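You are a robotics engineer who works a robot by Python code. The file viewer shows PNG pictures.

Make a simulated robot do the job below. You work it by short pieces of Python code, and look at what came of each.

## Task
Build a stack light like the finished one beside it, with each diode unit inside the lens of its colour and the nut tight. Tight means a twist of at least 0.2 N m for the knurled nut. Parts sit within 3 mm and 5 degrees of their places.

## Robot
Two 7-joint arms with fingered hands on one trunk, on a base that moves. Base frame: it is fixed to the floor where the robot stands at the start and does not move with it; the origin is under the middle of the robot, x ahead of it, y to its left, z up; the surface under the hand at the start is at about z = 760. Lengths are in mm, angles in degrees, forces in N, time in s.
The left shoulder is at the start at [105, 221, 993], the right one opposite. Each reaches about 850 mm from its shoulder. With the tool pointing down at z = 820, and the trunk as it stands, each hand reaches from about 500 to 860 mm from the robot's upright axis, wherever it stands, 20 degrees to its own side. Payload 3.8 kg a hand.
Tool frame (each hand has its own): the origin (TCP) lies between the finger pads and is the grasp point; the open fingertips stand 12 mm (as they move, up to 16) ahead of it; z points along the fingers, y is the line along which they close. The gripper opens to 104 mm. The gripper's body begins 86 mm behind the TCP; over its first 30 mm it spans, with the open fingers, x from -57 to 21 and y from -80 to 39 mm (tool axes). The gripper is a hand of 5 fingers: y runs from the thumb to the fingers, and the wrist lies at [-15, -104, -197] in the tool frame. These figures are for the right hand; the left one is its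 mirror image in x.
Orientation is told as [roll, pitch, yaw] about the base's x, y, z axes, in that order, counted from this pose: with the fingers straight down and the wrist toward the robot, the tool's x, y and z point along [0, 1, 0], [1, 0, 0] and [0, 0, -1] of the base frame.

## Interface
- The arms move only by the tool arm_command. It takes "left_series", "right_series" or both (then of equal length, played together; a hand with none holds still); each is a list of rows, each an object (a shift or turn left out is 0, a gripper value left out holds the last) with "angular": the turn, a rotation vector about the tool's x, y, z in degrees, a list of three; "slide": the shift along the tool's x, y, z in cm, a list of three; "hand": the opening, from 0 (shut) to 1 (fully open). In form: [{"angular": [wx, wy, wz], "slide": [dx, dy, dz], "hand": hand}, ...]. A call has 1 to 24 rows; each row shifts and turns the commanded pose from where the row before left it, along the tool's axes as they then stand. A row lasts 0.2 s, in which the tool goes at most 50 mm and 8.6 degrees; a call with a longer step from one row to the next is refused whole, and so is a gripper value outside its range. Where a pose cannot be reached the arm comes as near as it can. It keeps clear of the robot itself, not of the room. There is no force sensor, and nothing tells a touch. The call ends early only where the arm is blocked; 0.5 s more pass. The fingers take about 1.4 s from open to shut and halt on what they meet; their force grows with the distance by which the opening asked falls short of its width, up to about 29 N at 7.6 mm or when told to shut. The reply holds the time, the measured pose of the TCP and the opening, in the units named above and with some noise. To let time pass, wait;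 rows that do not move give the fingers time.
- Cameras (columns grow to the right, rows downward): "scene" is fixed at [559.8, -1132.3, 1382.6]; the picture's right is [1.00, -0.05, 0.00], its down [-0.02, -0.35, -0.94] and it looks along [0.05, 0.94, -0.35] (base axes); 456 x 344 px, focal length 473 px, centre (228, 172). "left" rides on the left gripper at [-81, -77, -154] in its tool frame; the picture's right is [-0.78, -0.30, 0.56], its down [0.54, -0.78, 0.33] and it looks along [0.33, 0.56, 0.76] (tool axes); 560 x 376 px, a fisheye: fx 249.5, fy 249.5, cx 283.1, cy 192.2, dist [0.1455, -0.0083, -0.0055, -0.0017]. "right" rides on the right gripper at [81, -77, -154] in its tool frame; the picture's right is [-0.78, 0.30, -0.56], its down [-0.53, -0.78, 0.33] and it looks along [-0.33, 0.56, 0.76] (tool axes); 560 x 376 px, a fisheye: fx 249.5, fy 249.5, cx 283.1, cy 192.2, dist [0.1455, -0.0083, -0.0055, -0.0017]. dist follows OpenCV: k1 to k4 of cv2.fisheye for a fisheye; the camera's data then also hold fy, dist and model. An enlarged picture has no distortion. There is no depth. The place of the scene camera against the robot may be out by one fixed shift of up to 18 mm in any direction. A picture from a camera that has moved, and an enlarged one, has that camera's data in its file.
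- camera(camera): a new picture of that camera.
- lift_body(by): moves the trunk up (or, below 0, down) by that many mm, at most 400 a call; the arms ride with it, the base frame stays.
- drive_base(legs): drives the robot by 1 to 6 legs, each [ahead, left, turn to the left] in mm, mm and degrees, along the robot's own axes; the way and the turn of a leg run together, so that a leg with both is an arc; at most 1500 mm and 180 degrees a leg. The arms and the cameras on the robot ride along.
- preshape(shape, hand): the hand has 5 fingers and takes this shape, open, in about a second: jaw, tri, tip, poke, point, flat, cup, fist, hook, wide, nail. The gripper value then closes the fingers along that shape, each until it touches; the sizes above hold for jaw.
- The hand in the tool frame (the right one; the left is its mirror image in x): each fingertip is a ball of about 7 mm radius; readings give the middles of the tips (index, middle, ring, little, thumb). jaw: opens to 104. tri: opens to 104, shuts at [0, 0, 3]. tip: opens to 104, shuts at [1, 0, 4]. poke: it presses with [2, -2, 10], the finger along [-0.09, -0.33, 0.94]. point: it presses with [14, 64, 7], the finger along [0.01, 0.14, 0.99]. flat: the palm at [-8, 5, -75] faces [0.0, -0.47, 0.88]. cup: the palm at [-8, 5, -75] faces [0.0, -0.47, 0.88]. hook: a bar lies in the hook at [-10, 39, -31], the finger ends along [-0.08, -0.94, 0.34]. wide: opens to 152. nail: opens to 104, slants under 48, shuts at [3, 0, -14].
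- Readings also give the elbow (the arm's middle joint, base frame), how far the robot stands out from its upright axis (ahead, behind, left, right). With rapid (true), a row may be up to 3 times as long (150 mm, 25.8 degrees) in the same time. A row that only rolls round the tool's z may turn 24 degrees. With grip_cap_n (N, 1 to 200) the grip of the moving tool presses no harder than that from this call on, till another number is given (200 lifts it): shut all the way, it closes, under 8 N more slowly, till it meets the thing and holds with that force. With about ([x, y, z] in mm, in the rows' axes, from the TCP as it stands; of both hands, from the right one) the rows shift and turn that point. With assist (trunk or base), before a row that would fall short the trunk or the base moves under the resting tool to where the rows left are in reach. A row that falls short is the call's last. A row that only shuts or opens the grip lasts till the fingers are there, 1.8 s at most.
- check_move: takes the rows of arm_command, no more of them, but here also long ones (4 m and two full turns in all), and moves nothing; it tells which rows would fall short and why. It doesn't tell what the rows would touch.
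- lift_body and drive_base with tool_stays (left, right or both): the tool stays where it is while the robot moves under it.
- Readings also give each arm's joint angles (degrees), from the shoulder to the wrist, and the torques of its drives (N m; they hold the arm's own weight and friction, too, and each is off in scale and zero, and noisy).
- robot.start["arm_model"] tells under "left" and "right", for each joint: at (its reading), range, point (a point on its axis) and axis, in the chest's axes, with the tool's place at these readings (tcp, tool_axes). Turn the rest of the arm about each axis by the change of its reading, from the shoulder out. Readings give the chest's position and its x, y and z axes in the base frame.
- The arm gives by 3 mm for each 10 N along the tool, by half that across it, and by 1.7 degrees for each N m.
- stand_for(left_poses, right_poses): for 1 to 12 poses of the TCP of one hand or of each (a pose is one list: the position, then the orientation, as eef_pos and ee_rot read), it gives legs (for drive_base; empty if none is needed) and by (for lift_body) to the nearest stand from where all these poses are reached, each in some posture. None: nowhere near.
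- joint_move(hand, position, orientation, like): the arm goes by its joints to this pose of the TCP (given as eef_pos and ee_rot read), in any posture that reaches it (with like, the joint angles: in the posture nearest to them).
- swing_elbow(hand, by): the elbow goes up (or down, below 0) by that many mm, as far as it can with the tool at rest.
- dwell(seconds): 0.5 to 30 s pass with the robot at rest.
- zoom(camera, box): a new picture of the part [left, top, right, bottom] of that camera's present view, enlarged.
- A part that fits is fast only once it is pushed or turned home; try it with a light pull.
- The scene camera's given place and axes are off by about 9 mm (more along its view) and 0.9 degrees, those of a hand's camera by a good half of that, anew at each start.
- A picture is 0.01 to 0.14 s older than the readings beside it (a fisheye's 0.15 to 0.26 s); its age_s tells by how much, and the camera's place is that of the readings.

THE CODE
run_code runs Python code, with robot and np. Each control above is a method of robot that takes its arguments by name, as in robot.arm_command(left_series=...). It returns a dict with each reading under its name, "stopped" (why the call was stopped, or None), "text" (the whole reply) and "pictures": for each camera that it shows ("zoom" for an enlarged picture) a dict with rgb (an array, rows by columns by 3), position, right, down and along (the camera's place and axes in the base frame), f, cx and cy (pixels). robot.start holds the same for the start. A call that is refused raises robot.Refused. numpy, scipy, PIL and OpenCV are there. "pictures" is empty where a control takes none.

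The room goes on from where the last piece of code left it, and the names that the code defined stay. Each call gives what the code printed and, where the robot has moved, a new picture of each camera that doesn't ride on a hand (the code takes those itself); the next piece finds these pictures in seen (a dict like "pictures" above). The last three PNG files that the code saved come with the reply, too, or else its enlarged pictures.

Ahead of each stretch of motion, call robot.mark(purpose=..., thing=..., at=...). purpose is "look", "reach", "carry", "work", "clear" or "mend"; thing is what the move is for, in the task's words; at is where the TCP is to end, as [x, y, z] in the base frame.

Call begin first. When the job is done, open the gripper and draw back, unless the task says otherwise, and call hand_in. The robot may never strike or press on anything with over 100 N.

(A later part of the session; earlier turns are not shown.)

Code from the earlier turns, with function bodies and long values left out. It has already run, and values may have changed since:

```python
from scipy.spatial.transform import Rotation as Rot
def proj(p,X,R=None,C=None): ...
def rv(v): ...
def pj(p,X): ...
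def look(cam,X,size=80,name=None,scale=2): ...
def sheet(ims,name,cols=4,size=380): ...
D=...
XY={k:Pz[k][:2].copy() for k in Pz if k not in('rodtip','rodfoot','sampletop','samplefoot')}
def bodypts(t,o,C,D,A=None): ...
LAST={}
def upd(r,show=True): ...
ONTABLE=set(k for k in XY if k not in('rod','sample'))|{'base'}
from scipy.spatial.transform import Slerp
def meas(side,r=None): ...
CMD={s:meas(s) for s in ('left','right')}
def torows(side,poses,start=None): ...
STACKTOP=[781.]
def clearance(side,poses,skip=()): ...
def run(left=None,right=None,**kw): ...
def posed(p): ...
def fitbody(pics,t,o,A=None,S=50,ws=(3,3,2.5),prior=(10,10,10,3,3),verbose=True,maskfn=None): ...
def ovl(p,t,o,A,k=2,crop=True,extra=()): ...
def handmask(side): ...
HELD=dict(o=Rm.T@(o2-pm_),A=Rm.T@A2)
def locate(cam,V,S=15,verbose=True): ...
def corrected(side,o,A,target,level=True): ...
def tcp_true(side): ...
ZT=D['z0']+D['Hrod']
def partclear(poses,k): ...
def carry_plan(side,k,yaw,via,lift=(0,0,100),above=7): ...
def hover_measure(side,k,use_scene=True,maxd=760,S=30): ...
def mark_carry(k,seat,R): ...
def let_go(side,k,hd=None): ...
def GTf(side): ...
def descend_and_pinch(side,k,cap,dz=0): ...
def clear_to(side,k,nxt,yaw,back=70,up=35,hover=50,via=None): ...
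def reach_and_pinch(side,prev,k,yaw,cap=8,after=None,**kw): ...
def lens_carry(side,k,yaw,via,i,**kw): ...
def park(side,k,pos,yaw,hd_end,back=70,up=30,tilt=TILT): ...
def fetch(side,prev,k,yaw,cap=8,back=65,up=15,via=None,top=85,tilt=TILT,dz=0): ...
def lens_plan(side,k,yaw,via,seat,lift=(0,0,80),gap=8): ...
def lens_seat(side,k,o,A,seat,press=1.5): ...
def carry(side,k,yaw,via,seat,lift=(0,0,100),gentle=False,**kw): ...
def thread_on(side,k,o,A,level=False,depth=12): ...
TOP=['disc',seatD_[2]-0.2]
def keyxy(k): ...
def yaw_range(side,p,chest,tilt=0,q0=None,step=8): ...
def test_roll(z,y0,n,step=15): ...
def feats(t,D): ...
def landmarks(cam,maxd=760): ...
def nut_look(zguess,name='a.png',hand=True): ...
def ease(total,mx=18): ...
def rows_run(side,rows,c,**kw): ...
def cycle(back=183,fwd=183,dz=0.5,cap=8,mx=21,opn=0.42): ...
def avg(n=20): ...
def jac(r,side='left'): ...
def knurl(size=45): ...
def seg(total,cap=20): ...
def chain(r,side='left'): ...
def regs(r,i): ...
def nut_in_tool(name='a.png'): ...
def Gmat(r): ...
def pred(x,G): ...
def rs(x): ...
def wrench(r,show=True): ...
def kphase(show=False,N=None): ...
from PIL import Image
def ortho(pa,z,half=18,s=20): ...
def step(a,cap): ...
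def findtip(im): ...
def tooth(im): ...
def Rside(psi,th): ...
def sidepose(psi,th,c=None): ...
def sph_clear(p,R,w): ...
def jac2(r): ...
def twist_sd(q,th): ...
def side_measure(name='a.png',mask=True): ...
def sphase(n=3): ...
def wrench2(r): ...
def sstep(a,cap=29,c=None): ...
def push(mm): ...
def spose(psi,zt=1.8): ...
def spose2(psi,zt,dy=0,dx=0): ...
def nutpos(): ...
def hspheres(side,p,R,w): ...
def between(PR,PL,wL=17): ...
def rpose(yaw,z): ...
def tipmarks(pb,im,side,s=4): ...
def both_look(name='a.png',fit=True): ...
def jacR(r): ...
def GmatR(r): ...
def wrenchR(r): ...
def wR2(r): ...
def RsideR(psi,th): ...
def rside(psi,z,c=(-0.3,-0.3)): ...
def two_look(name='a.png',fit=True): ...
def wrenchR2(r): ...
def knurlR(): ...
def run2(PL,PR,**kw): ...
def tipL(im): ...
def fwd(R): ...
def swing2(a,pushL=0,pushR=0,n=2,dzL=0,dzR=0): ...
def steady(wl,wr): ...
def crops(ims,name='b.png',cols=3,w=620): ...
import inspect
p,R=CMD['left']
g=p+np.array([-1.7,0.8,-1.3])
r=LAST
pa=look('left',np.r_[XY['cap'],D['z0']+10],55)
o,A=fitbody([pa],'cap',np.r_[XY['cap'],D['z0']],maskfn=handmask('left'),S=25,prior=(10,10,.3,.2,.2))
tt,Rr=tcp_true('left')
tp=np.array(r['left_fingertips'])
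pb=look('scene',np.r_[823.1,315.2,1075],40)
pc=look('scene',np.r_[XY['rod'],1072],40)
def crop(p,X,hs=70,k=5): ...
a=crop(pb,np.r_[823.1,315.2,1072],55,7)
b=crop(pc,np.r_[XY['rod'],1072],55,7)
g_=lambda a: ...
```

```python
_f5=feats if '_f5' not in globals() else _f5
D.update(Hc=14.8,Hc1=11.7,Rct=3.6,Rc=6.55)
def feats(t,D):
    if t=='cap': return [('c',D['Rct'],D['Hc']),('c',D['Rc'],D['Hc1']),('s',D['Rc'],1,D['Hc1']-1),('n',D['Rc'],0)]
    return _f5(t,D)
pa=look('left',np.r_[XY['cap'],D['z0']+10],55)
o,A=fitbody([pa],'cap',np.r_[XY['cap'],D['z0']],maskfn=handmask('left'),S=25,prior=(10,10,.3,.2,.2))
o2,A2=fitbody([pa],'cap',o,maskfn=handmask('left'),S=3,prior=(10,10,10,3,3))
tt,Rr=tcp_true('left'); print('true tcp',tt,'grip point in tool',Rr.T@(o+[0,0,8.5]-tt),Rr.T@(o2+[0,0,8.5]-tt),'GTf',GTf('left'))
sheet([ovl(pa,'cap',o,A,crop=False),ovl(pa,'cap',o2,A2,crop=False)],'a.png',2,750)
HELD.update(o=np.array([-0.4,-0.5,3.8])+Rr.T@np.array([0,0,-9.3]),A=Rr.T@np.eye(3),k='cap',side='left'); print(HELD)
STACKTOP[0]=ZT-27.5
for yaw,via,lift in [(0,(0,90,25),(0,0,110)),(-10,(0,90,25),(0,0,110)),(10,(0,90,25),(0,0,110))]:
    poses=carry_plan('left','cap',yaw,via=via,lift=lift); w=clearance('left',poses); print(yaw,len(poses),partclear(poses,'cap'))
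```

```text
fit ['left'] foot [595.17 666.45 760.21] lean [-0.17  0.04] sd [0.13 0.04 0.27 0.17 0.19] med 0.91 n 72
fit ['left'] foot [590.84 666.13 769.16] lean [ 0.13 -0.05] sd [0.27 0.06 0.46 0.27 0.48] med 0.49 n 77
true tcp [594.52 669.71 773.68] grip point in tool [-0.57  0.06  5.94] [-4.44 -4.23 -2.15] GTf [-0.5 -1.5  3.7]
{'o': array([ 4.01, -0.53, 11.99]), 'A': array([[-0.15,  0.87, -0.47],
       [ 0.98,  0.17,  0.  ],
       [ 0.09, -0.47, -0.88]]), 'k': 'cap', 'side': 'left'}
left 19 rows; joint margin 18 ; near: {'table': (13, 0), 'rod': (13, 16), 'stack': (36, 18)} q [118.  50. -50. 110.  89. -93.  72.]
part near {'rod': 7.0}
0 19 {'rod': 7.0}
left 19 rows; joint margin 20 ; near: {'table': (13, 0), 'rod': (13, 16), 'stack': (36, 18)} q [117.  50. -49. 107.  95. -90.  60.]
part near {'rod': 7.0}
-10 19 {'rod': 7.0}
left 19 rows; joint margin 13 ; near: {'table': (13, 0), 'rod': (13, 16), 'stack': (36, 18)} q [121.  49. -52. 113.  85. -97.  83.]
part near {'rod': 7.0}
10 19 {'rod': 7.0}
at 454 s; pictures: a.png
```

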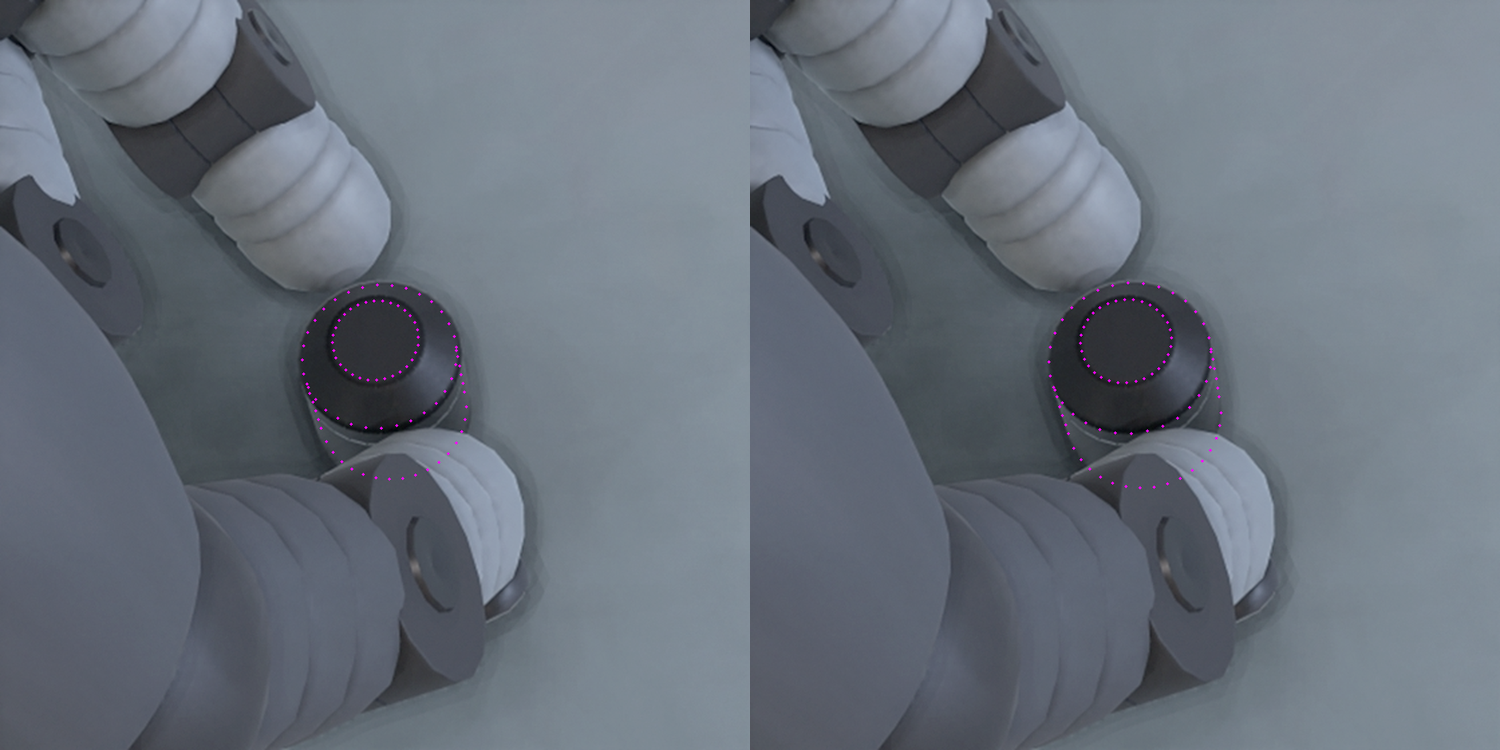

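```python
D.update(Hc=15.0,Hc1=12.0,Rct=3.8,Rc=6.88)
o,A=fitbody([pa],'cap',np.r_[XY['cap'],D['z0']],maskfn=handmask('left'),S=25,prior=(10,10,.3,.2,.2))
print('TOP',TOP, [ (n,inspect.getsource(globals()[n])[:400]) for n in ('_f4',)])
poses=carry_plan('left','cap',0,via=(0,90,25),lift=(0,0,110)); w=clearance('left',poses)
print([np.round(p[0]).tolist() for p in poses])
mark_carry('cap',ZT-10.4,poses[-1][1]); r=run(left=poses)
tt,Rr=tcp_true('left'); o0=tt+Rr@HELD['o']; print('expected foot',o0-np.r_[XY['rod'],ZT], r['left_fingertips'])
pa=look('left',np.r_[XY['rod'],ZT-5],90); pb=look('scene',np.r_[XY['rod'],ZT+5],60)
sheet([g_(pa['rgb']),g_(crop(pb,np.r_[XY['rod'],ZT+3],70,5))],'a.png',2,750)
```

```text
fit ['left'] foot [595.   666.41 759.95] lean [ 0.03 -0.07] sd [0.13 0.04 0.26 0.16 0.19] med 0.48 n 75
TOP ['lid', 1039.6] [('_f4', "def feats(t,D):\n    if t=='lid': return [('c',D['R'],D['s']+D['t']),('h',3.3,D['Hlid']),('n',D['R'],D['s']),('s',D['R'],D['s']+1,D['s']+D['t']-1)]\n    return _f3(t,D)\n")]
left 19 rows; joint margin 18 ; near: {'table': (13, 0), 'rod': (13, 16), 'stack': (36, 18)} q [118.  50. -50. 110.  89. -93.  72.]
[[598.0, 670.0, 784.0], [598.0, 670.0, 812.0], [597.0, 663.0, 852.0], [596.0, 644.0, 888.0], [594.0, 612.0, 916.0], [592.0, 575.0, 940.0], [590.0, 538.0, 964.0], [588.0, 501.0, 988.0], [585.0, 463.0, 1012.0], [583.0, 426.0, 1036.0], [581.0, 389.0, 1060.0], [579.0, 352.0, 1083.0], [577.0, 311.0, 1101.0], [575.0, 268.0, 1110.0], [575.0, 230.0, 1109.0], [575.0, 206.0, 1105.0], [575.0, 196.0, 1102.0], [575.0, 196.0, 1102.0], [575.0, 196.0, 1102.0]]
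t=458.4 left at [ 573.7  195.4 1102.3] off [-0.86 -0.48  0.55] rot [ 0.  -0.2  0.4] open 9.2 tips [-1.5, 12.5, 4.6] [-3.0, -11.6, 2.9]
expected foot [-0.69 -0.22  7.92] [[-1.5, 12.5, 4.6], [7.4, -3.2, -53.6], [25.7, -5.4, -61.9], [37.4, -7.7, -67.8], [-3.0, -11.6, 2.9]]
at 458 s; pictures: scene, a.png
```

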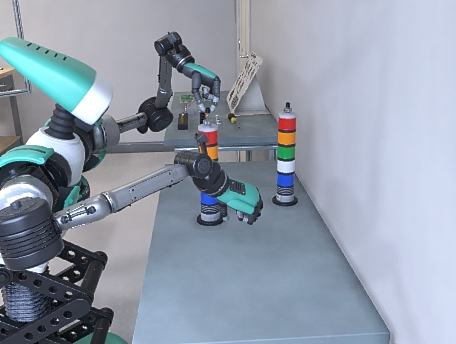

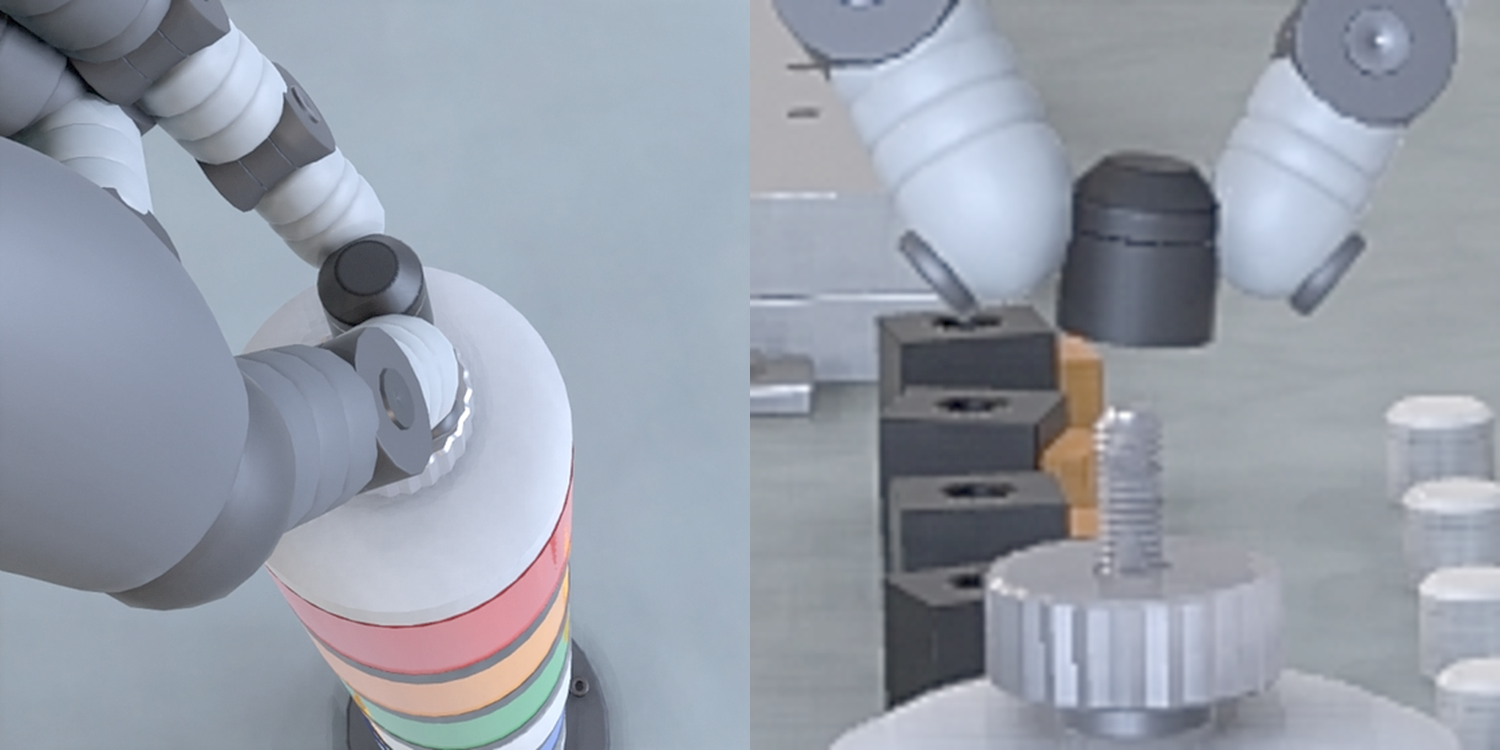

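```python
o,A,pa,pb=hover_measure('left','cap')
print('lean',np.degrees(A[:2,2]))
# own check: rod and nut in the same scene picture, lid in the same hand picture
on,An=fitbody([pb],'nut',np.r_[XY['rod'],ZT-27.4],S=3,prior=(3,.1,3,.5,.5)); print('nut in scene',on-np.r_[XY['rod'],ZT])
pl=look('left',np.r_[XY['rod'],ZT-30],90)
ol,Al=fitbody([pl],'lid',np.r_[XY['rod'],TOP[1]],S=5,prior=(3,3,.3,.3,.3),maskfn=handmask('left')); print('lid in hand cam',ol-np.r_[XY['rod'],TOP[1]])
sheet([ovl(pa,'cap',o,A),ovl(pb,'cap',o,A,6,extra=[]),ovl(pl,'lid',ol,Al,crop=False)],'a.png',3,520)
```

```text
locate left ['top'] [ 1.26  0.46  0.21  0.02 -0.04  0.01] sd [0.27 0.26 0.66] med 0.72
fit ['left'] foot [ 574.76  191.63 1090.4 ] lean [3.61 0.21] sd [0.34 0.09 0.55 0.38 0.58] med 0.47 n 62
fit ['left', 'scene'] foot [ 574.85  191.55 1089.76] lean [4.5  0.42] sd [0.09 0.07 0.05 0.31 0.4 ] med 0.64 n 139
    off the rod: hand camera [ 0.73 -2.16  8.12] both [ 0.82 -2.24  7.48]
lean [4.5  0.42]
fit ['scene'] foot [ 573.95  193.79 1054.94] lean [-0.24  0.22] sd [0.1  0.1  0.06 0.29 0.33] med 0.6 n 70
nut in scene [ -0.08  -0.   -27.34]
fit ['left'] foot [ 573.99  194.22 1039.47] lean [ 0.23 -0.01] sd [0.1  0.07 0.25 0.28 0.25] med 0.31 n 37
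lid in hand cam [-0.04  0.42 -0.13]
at 458 s; pictures: a.png
```

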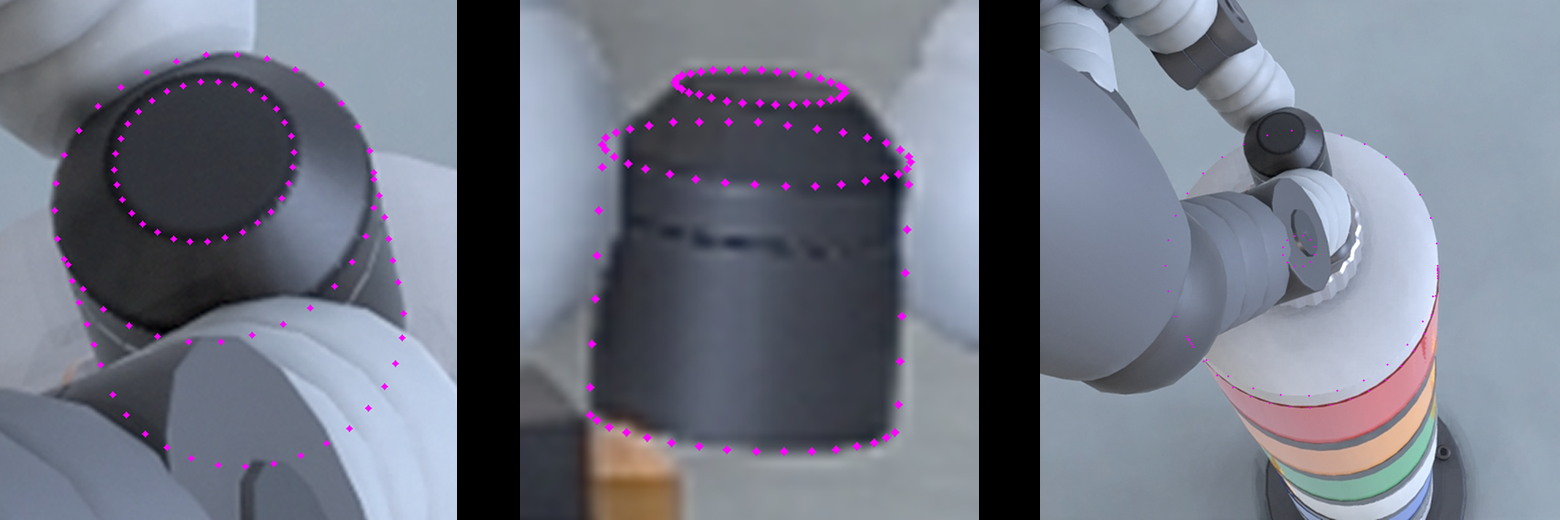

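```python
oo=o+np.array([0.05,-0.2,0]); Au=A
pt,Rt=corrected('left',oo,Au,np.r_[XY['rod'],ZT+2.5],True); p,R=CMD['left']; print('correction',pt-p)
mid=Slerp([0,1],Rot.from_matrix([R,Rt]))(0.6).as_matrix()
r=run(left=[(p+(pt-p)*[0.65,0.65,0.45],mid,0.0),(pt,Rt,0.0),(pt,Rt,0.0)])
tt,Rr=tcp_true('left')
def cap_measure(o0,name='a.png'):
    locate('left',landmarks('left'))
    pa=look('left',o0+[0,0,10],55); pb=look('scene',o0+[0,0,5],60); mk=handmask('left')
    o1,A1=fitbody([pa],'cap',o0,np.eye(3),maskfn=mk,S=25,prior=(5,5,1,3,3))
    o,A=fitbody([pa,pb],'cap',o1,A1,maskfn=mk,S=5,prior=(5,5,5,3,3))
    pl=look('left',np.r_[XY['rod'],ZT-30],90)
    ol,Al=fitbody([pl],'lid',np.r_[XY['rod'],TOP[1]],S=5,prior=(3,3,.3,.3,.3),maskfn=mk,verbose=False)
    print('cap off the rod',o-np.r_[XY['rod'],ZT],'lean',np.degrees(A[:2,2]),'lid in hand cam',ol-np.r_[XY['rod'],TOP[1]])
    sheet([ovl(pl,'nut',np.r_[XY['rod'],ZT-27.4],np.eye(3),crop=False),g_(crop(pb,np.r_[XY['rod'],ZT],60,6))],name,2,750)
    return o,A
o,A=cap_measure(np.r_[XY['rod'],ZT+2.5]); wrench(r)
```

```text
correction [-1.81  2.36 -5.02]
t=459.1 left at [ 572.   196.7 1099.2] off [-0.75 -1.54  2.47] rot [-0.12 -0.    0.41] open 9.2 tips [-1.5, 12.5, 4.6] [-3.0, -11.6, 2.9]
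locate left ['top'] [-0.37 -0.02 -0.06  0.    0.01 -0.  ] sd [0.29 0.25 0.64] med 0.11
fit ['left'] foot [ 573.19  192.38 1086.61] lean [ 0.78 -1.87] sd [0.4  0.11 0.55 0.47 0.62] med 0.58 n 60
fit ['left', 'scene'] foot [ 573.22  192.1  1086.21] lean [ 2.03 -0.78] sd [0.1  0.07 0.05 0.31 0.43] med 0.9 n 142
cap off the rod [-0.81 -1.69  3.93] lean [ 2.03 -0.78] lid in hand cam [ 0.05  0.22 -0.12]
t=459.1 yaw     0.4 F [-0.3  0.   0.3] twist -0.03 +- 0.05  res [-0.25  0.43 -0.02  0.57 -0.08  0.07  0.03]
at 459 s; pictures: scene, a.png
```

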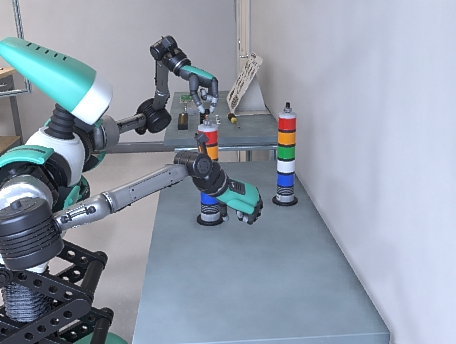

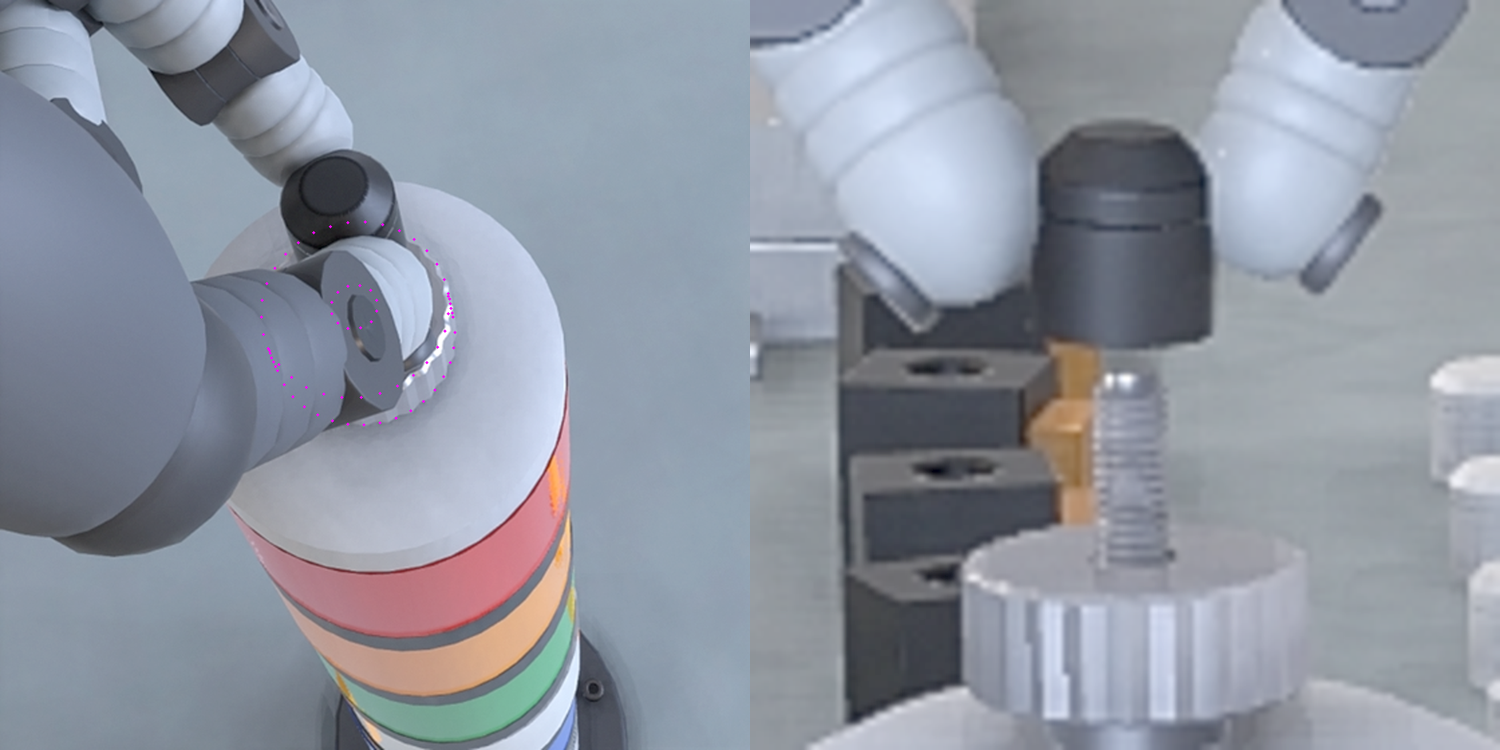

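```python
p,R=CMD['left']; pt=p+np.array([0.8,1.8,-2.4])
r=run(left=[(pt,R,0.0),(pt,R,0.0),(pt,R,0.0)])
o,A=cap_measure(np.r_[XY['rod'],ZT+1.4]); wrench(r)
```

```text
t=459.8 left at [ 573.7  198.1 1096.3] off [ 0.15 -1.94  1.97] rot [-0.12  0.1   0.41] open 9.3 tips [-1.5, 12.5, 4.6] [-2.4, -12.9, 3.1]
locate left ['top'] [ 0.3   0.33 -0.02  0.01 -0.01  0.  ] sd [0.29 0.25 0.64] med 0.42
fit ['left'] foot [ 574.27  195.3  1084.02] lean [ 2.24 -1.93] sd [0.38 0.09 0.54 0.39 0.6 ] med 0.6 n 64
fit ['left', 'scene'] foot [ 574.44  195.14 1083.46] lean [ 3.34 -1.2 ] sd [0.1  0.07 0.05 0.33 0.42] med 0.75 n 140
cap off the rod [0.41 1.34 1.18] lean [ 3.34 -1.2 ] lid in hand cam [ 0.07  0.35 -0.3 ]
t=459.8 yaw     0.4 F [0.1 0.3 0. ] twist 0.01 +- 0.05  res [ 0.35  0.23 -0.19 -0.2  -0.03  0.01 -0.01]
at 460 s; pictures: scene, a.png
```

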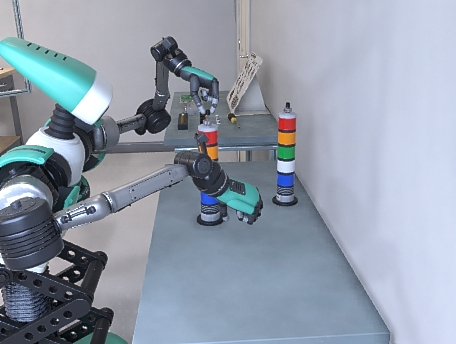

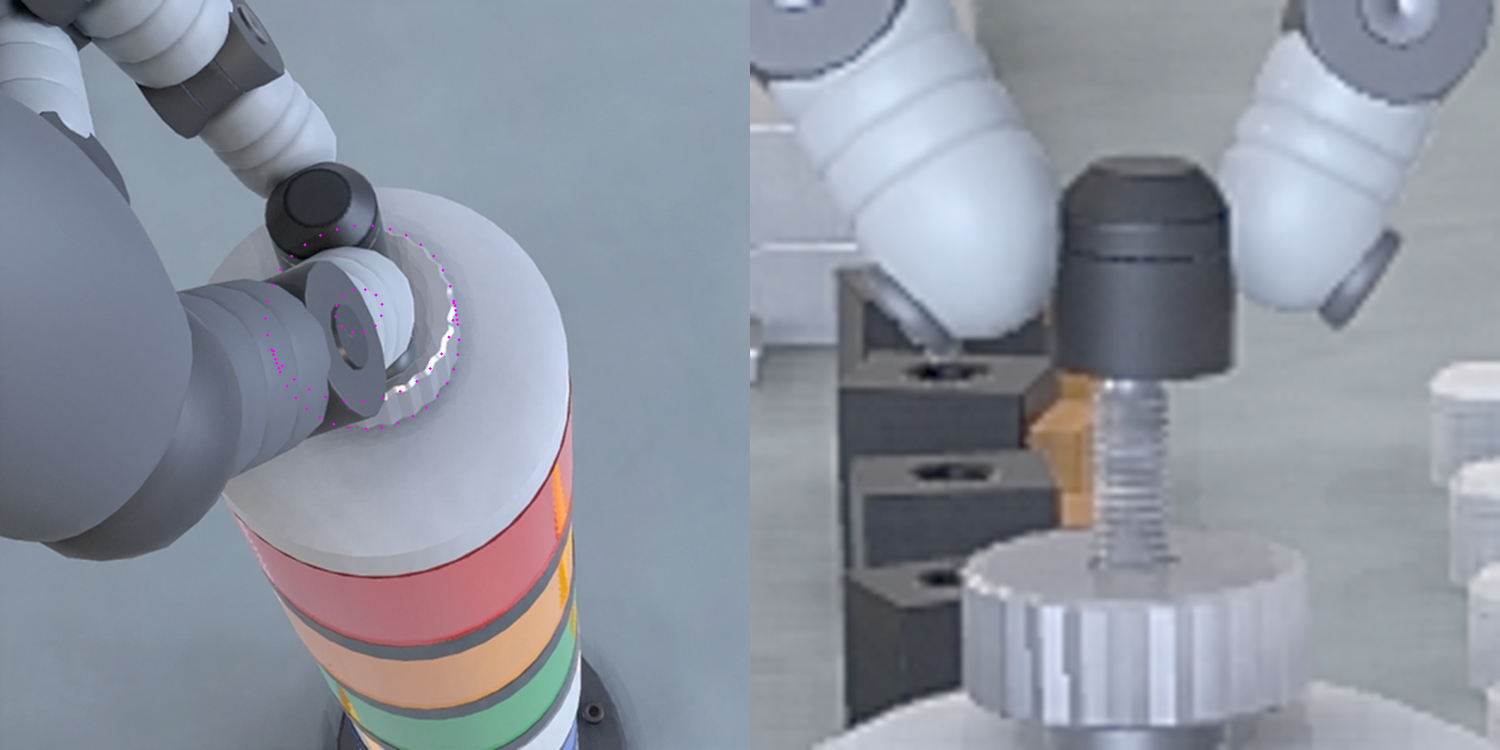

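```python
p,R=CMD['left']; pt=p+np.array([-0.7,-0.9,-0.3])
r=run(left=[(pt,R,0.0)]+[(pt-[0,0,z],R,0.0) for z in (1.2,2.6,4.2,5.6,5.6)])
o,A=cap_measure(np.r_[XY['rod'],ZT-4.5]); wrench(r)
```

```text
t=461.2 left at [ 572.8  198.6 1091.6] off [-0.05 -0.54  3.17] rot [-0.12  0.1   0.41] open 9.7 tips [-1.5, 12.5, 4.6] [-1.1, -13.3, 3.4]
locate left ['top'] [-0.65  1.36 -0.33  0.04  0.02  0.02] sd [0.29 0.25 0.65] med 0.4
fit ['left'] foot [ 574.02  195.28 1079.38] lean [-3.14  0.87] sd [0.43 0.1  0.56 0.39 0.85] med 0.79 n 61
fit ['left', 'scene'] foot [ 573.81  194.53 1078.27] lean [-0.61  3.84] sd [0.1  0.09 0.05 0.38 0.42] med 0.72 n 142
cap off the rod [-0.22  0.74 -4.01] lean [-0.61  3.84] lid in hand cam [-0.02  0.17 -0.23]
t=461.2 yaw     0.4 F [0.3 0.6 0.6] twist 0.06 +- 0.05  res [-0.15  0.52 -0.3   0.16 -0.12  0.   -0.06]
at 461 s; pictures: scene, a.png
```

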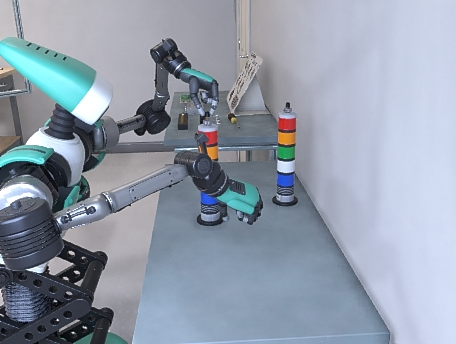

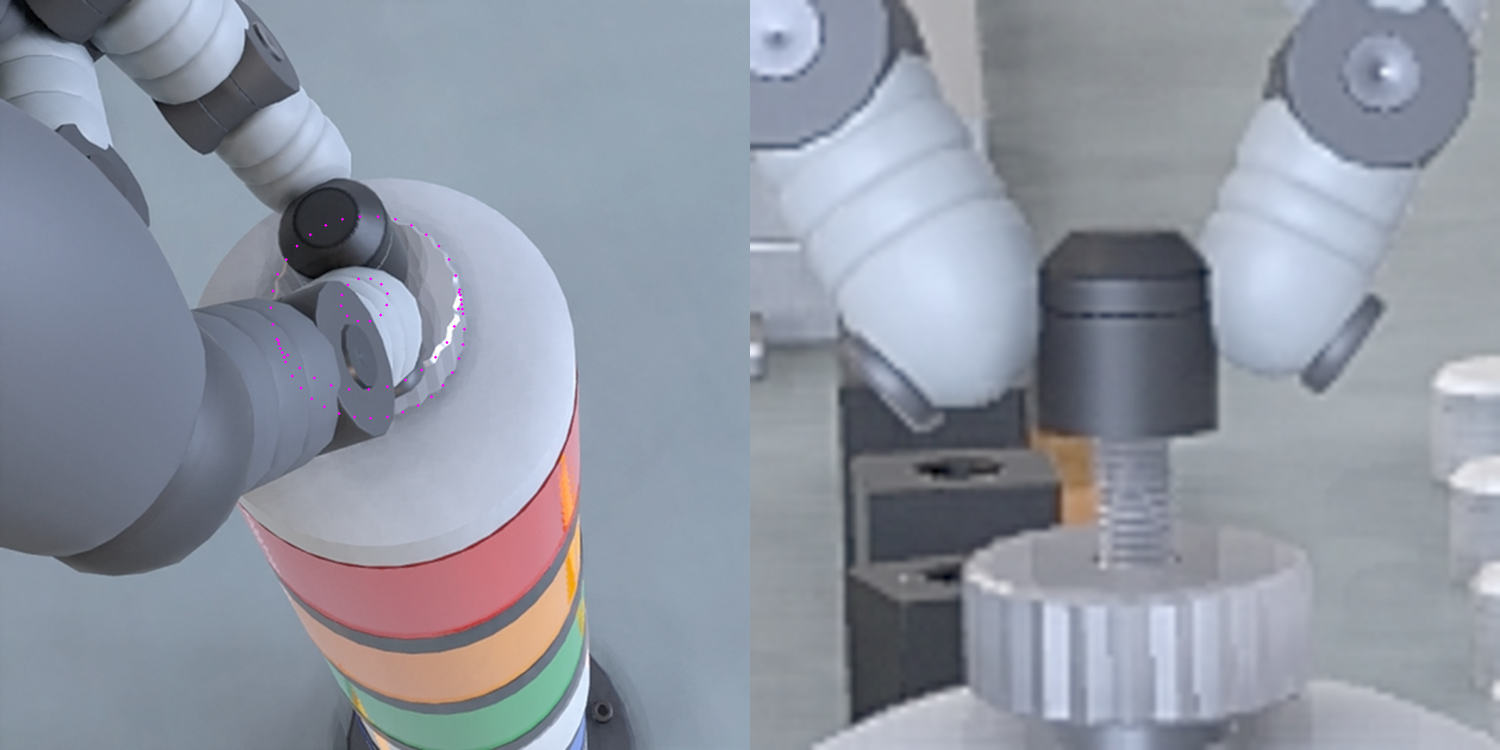

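```python
pa=look('left',np.r_[XY['rod'],ZT+5],50); pb=look('scene',np.r_[XY['rod'],ZT],60); mk=handmask('left')
A0=rv([-10,0,0]); print(np.degrees(A0[:2,2]))
o1,A1=fitbody([pa,pb],'cap',np.r_[XY['rod'],ZT-3.5],A0,maskfn=mk,S=8,prior=(2,2,2,8,8))
o1,A1=fitbody([pa,pb],'cap',o1,A1,maskfn=mk,S=0,prior=(2,2,2,8,8))
print(o1-np.r_[XY['rod'],ZT], 'grip level',o1+A1@[0,0,10]-np.r_[XY['rod'],ZT], 'phase',sphase())
sheet([g_(ovl(pa,'cap',o1,A1)),g_(ovl(pb,'cap',o1,A1,6))],'a.png',2,700)
```

```text
[0.   9.95]
fit ['left', 'scene'] foot [ 573.75  193.64 1078.  ] lean [1.67 8.53] sd [0.1  0.06 0.04 0.28 0.39] med 0.77 n 147
fit ['left', 'scene'] foot [ 573.66  193.74 1077.98] lean [2.05 8.17] sd [0.09 0.06 0.04 0.29 0.37] med 0.75 n 144
[-0.37 -0.05 -4.3 ] grip level [-0.02  1.37  5.59] phase (-7.3, 4.6, {'position': array([  559.8, -1132.3,  1382.6]), 'right': array([ 1.  , -0.05,  0.  ]), 'down': array([-0.02, -0.35, -0.94]), 'along': array([ 0.05,  0.94, -0.35]), 'f': 2832.1, 'cx': 349.7, 'cy': 473.4, 'age_s': 0.065, 'rgb': array([[[162, 163, 173],
        [161, 163, 172],
        [163, 164, 174],
        ...,
        [100, 100, 102],
        [ 99,  99, 102],
        [101, 102, 104]],

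       [[162, 163, 173],
        [161, 162, 172],
        [164, 165, 175],
        ...,
        [ 98,  97, 100],
        [ 96,  96,  99],
        [ 94,  94,  96]],

       [[161, 161, 171],
        [161, 162, 172],
        [164, 164, 174],
        ...,
        [102, 102, 105],
        [101, 101, 104],
        [103, 103, 105]],

       ...,

       [[ 85,  87,  97],
        [ 85,  87,  96],
        [ 84,  86,  94],
        ...,
        [110, 127, 145],
        [109, 126, 144],
        [109, 125, 143]],

       [[ 85,  88,  96],
        [ 83,  86,  94],
        [ 84,  87,  95],
        ...,
        [106, 122, 138],
        [106, 121, 138],
        [112, 127, 144]],

       [[ 83,  86,  95],
        [ 81,  85,  93],
        [ 81,  84,  92],
        ...,
        [ 99, 115, 128],
        [100, 115, 130],
        [102, 115, 130]]], shape=(344, 456, 3), dtype=uint8), 'cam': 'scene', 'state': 190, '_R': array([[ 1.  , -0.05,  0.  ],
       [-0.02, -0.35, -0.94],
       [ 0.05,  0.94, -0.35]])})
at 461 s; pictures: a.png
```

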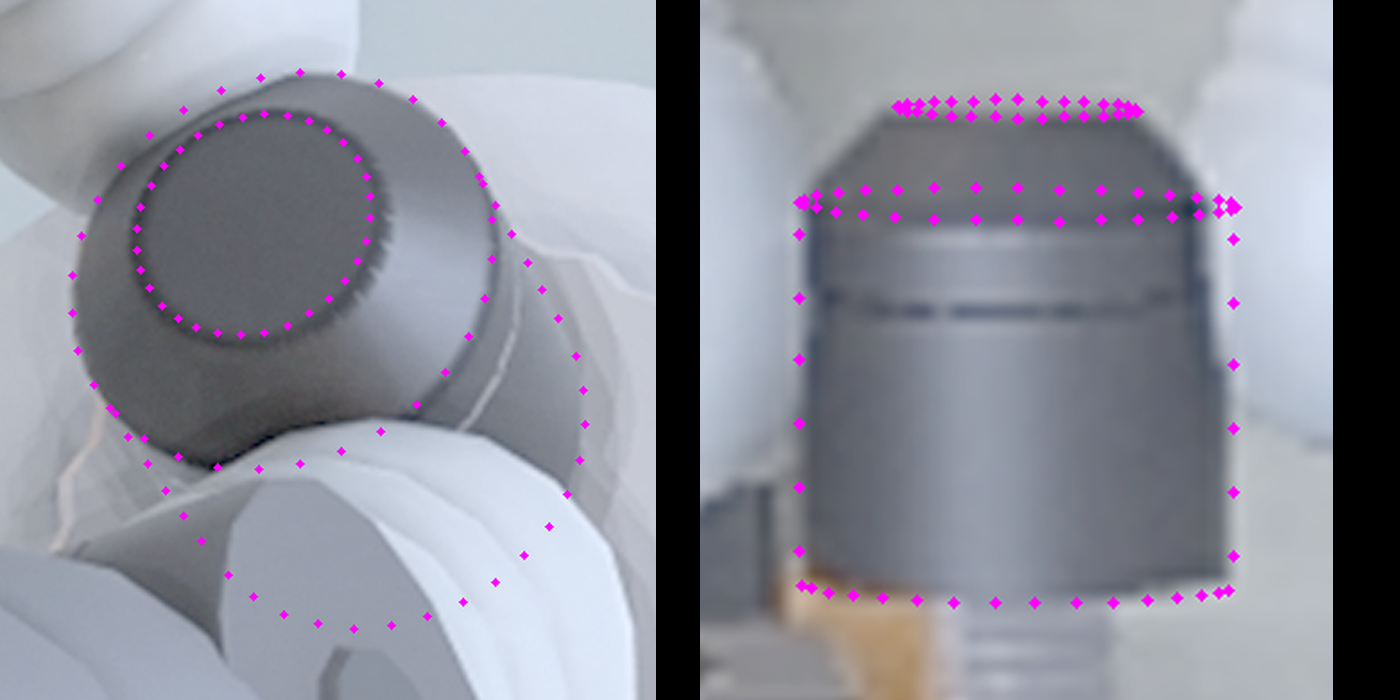

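```python
p,R=CMD['left']; pt=p+np.array([0.2,-1.6,-0.6])
r=run(left=[(pt,R,0.0)]+[(pt-[0,0,z],R,0.0) for z in (1.8,3.8,5.6,7.0,7.0)])
o,A=cap_measure(np.r_[XY['rod'],ZT-10]); wrench(r); print(sphase()[:2])
```

```text
t=462.9 left at [ 572.5  199.  1084.7] off [-0.55  1.46  3.87] rot [-0.12  0.1   0.41] open 10.3 tips [-1.5, 12.5, 4.6] [-1.1, -13.3, 3.4]
locate left ['top'] [ 0.31  1.2   0.08  0.03 -0.01  0.01] sd [0.29 0.25 0.65] med 0.32
fit ['left'] foot [ 573.9   193.99 1074.26] lean [-0.46 -1.51] sd [0.33 0.06 0.46 0.28 0.55] med 0.52 n 74
fit ['left', 'scene'] foot [ 573.98  193.92 1073.93] lean [ 0.   -1.21] sd [0.09 0.05 0.05 0.26 0.39] med 0.81 n 160
cap off the rod [-0.05  0.13 -8.35] lean [ 0.   -1.21] lid in hand cam [ 0.03  0.27 -0.11]
t=462.9 yaw     0.4 F [ 1.4 -0.   2.1] twist 0.00 +- 0.05  res [-0.72 -0.12 -1.   -0.05  0.14 -0.41 -0.09]
(-7.3, 4.6)
at 463 s; pictures: scene, a.png
```

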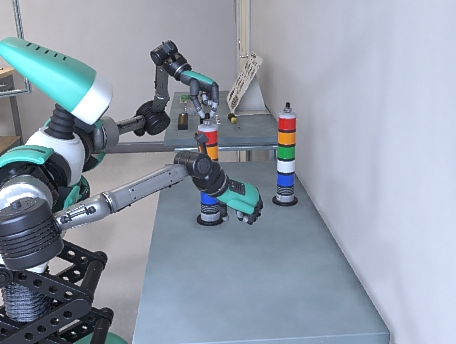

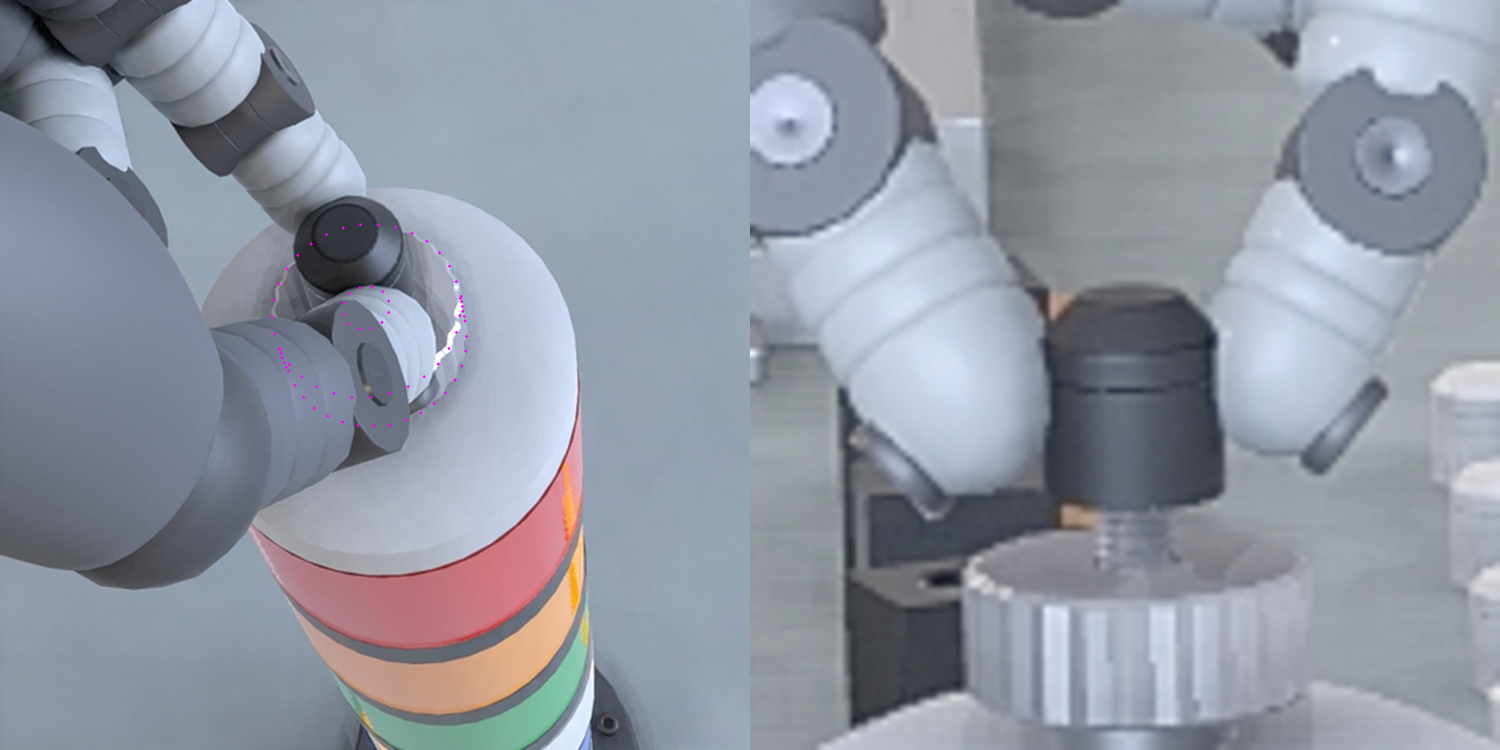

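```python
p,R=CMD['left']; robot.mark(purpose='work',thing='cap',at=(p-[0,0,3]).round(1).tolist())
r=run(left=[(p,R,0.0),(p,R,0.0)]+[(p-[0,0,z],R,0.0) for z in (1.2,2.6,4.0,5.0,5.0)],grip_cap_n=20) if False else None
poses=[(p,R,0.0),(p,R,0.0)]+[(p-[0,0,z],R,0.0) for z in (1.2,2.6,4.0,5.0,5.0)]
r=upd(robot.arm_command(left_series=torows('left',poses),grip_cap_n=20)); CMD['left']=poses[-1][:2]
print(r['stopped'],meas('left')[0]-CMD['left'][0],r['left_opening'],r['left_fingertips'])
o,A=cap_measure(np.r_[XY['rod'],ZT-10]); wrench(r); print(sphase()[:2])
```

```text
None [-0.25  1.46  7.57] 9.0 [[-0.7, 9.6, 3.1], [8.2, -3.1, -59.3], [24.3, -4.6, -64.7], [36.7, -4.9, -71.0], [-1.6, -10.9, 3.2]]
locate left ['top'] [ 0.48 -0.37  0.2  -0.01 -0.01 -0.  ] sd [0.29 0.24 0.64] med 0.3
fit ['left'] foot [ 573.61  193.33 1073.92] lean [ 0.58 -0.18] sd [0.38 0.09 0.54 0.37 0.52] med 0.72 n 68
fit ['left', 'scene'] foot [ 573.62  193.27 1073.91] lean [0.63 0.1 ] sd [0.09 0.07 0.05 0.31 0.39] med 0.82 n 152
cap off the rod [-0.41 -0.52 -8.37] lean [0.63 0.1 ] lid in hand cam [-0.1  -0.11 -0.2 ]
t=464.5 yaw     0.4 F [ 1.9 -1.5  8.4] twist 0.00 +- 0.05  res [-3.34 -0.56 -3.26  1.3   0.94 -0.83 -0.17]
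(-7.3, 4.6)
at 465 s; pictures: scene, a.png
```

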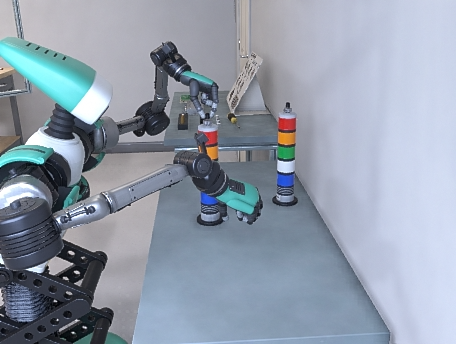

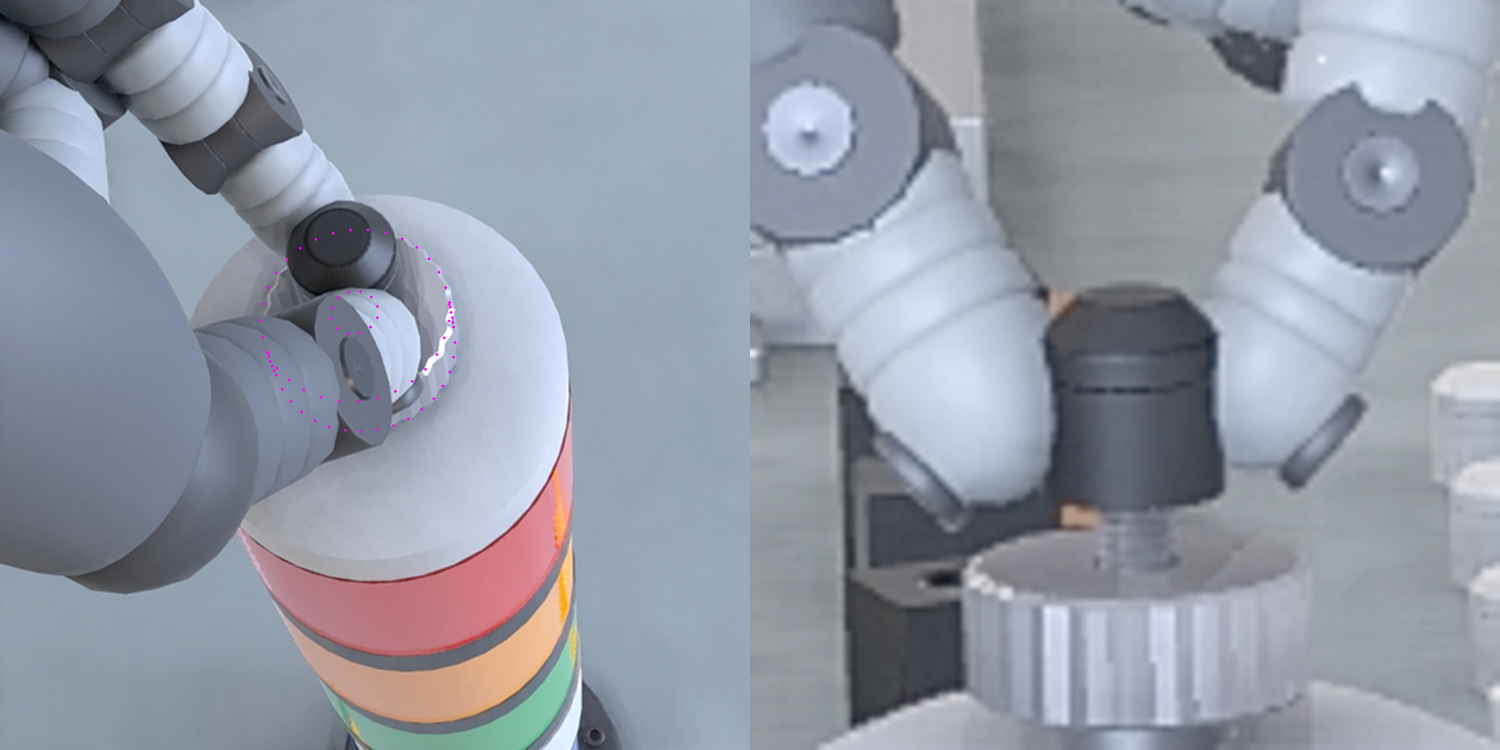

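```python
ps=look('scene',np.r_[XY['sample'],1065],60); pm=look('scene',np.r_[XY['rod'],1065],60)
res={}
for nm_,p_,xy,zs in (('sample',ps,XY['sample'],(1039.6,1055,1072)),('mine',pm,XY['rod'],(1039.6,1055,1074))):
    for t,z in zip(('lid','nut','cap'),zs):
        oo,AA=fitbody([p_],t,np.r_[xy,z],S=6,prior=(3,.05,5,.2,.2),verbose=False); res[nm_,t]=oo; print(nm_,t,oo, 'above table',round(oo[2]-D['z0'],2))
def ovl2(p,items,k,X,hs):
    C=posed(p)[1]; P=np.vstack([bodypts(t,o,C,D)[0] for t,o in items]); uv=proj(p,P,*posed(p)); c=pj(p,X)[0]; u0,v0=int(c[0])-hs,int(c[1])-hs
    im=Image.fromarray(g_(p['rgb'])).crop((u0,v0,u0+2*hs,v0+2*hs)).resize((2*hs*k,2*hs*k),Image.BICUBIC); d=ImageDraw.Draw(im)
    for u,v in uv: x,y=(u-u0+.5)*k,(v-v0+.5)*k; d.ellipse([x-1.5,y-1.5,x+1.5,y+1.5],fill=(255,0,255))
    return np.array(im)
from PIL import ImageDraw
sheet([ovl2(ps,[(t,res['sample',t]) for t in ('lid','nut','cap')],6,np.r_[XY['sample'],1063],64),ovl2(pm,[(t,res['mine',t]) for t in ('lid','nut','cap')],6,np.r_[XY['rod'],1063],64)],'a.png',2,768)
```

```text
sample lid [ 822.98  315.22 1040.85] above table 281.16
sample nut [ 823.    315.22 1057.17] above table 297.47
sample cap [ 823.06  315.22 1073.93] above table 314.24
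mine lid [ 574.46  193.79 1038.99] above table 279.3
mine nut [ 573.94  193.79 1054.82] above table 295.13
mine cap [ 574.03  193.79 1073.9 ] above table 314.21
at 465 s; pictures: a.png
```

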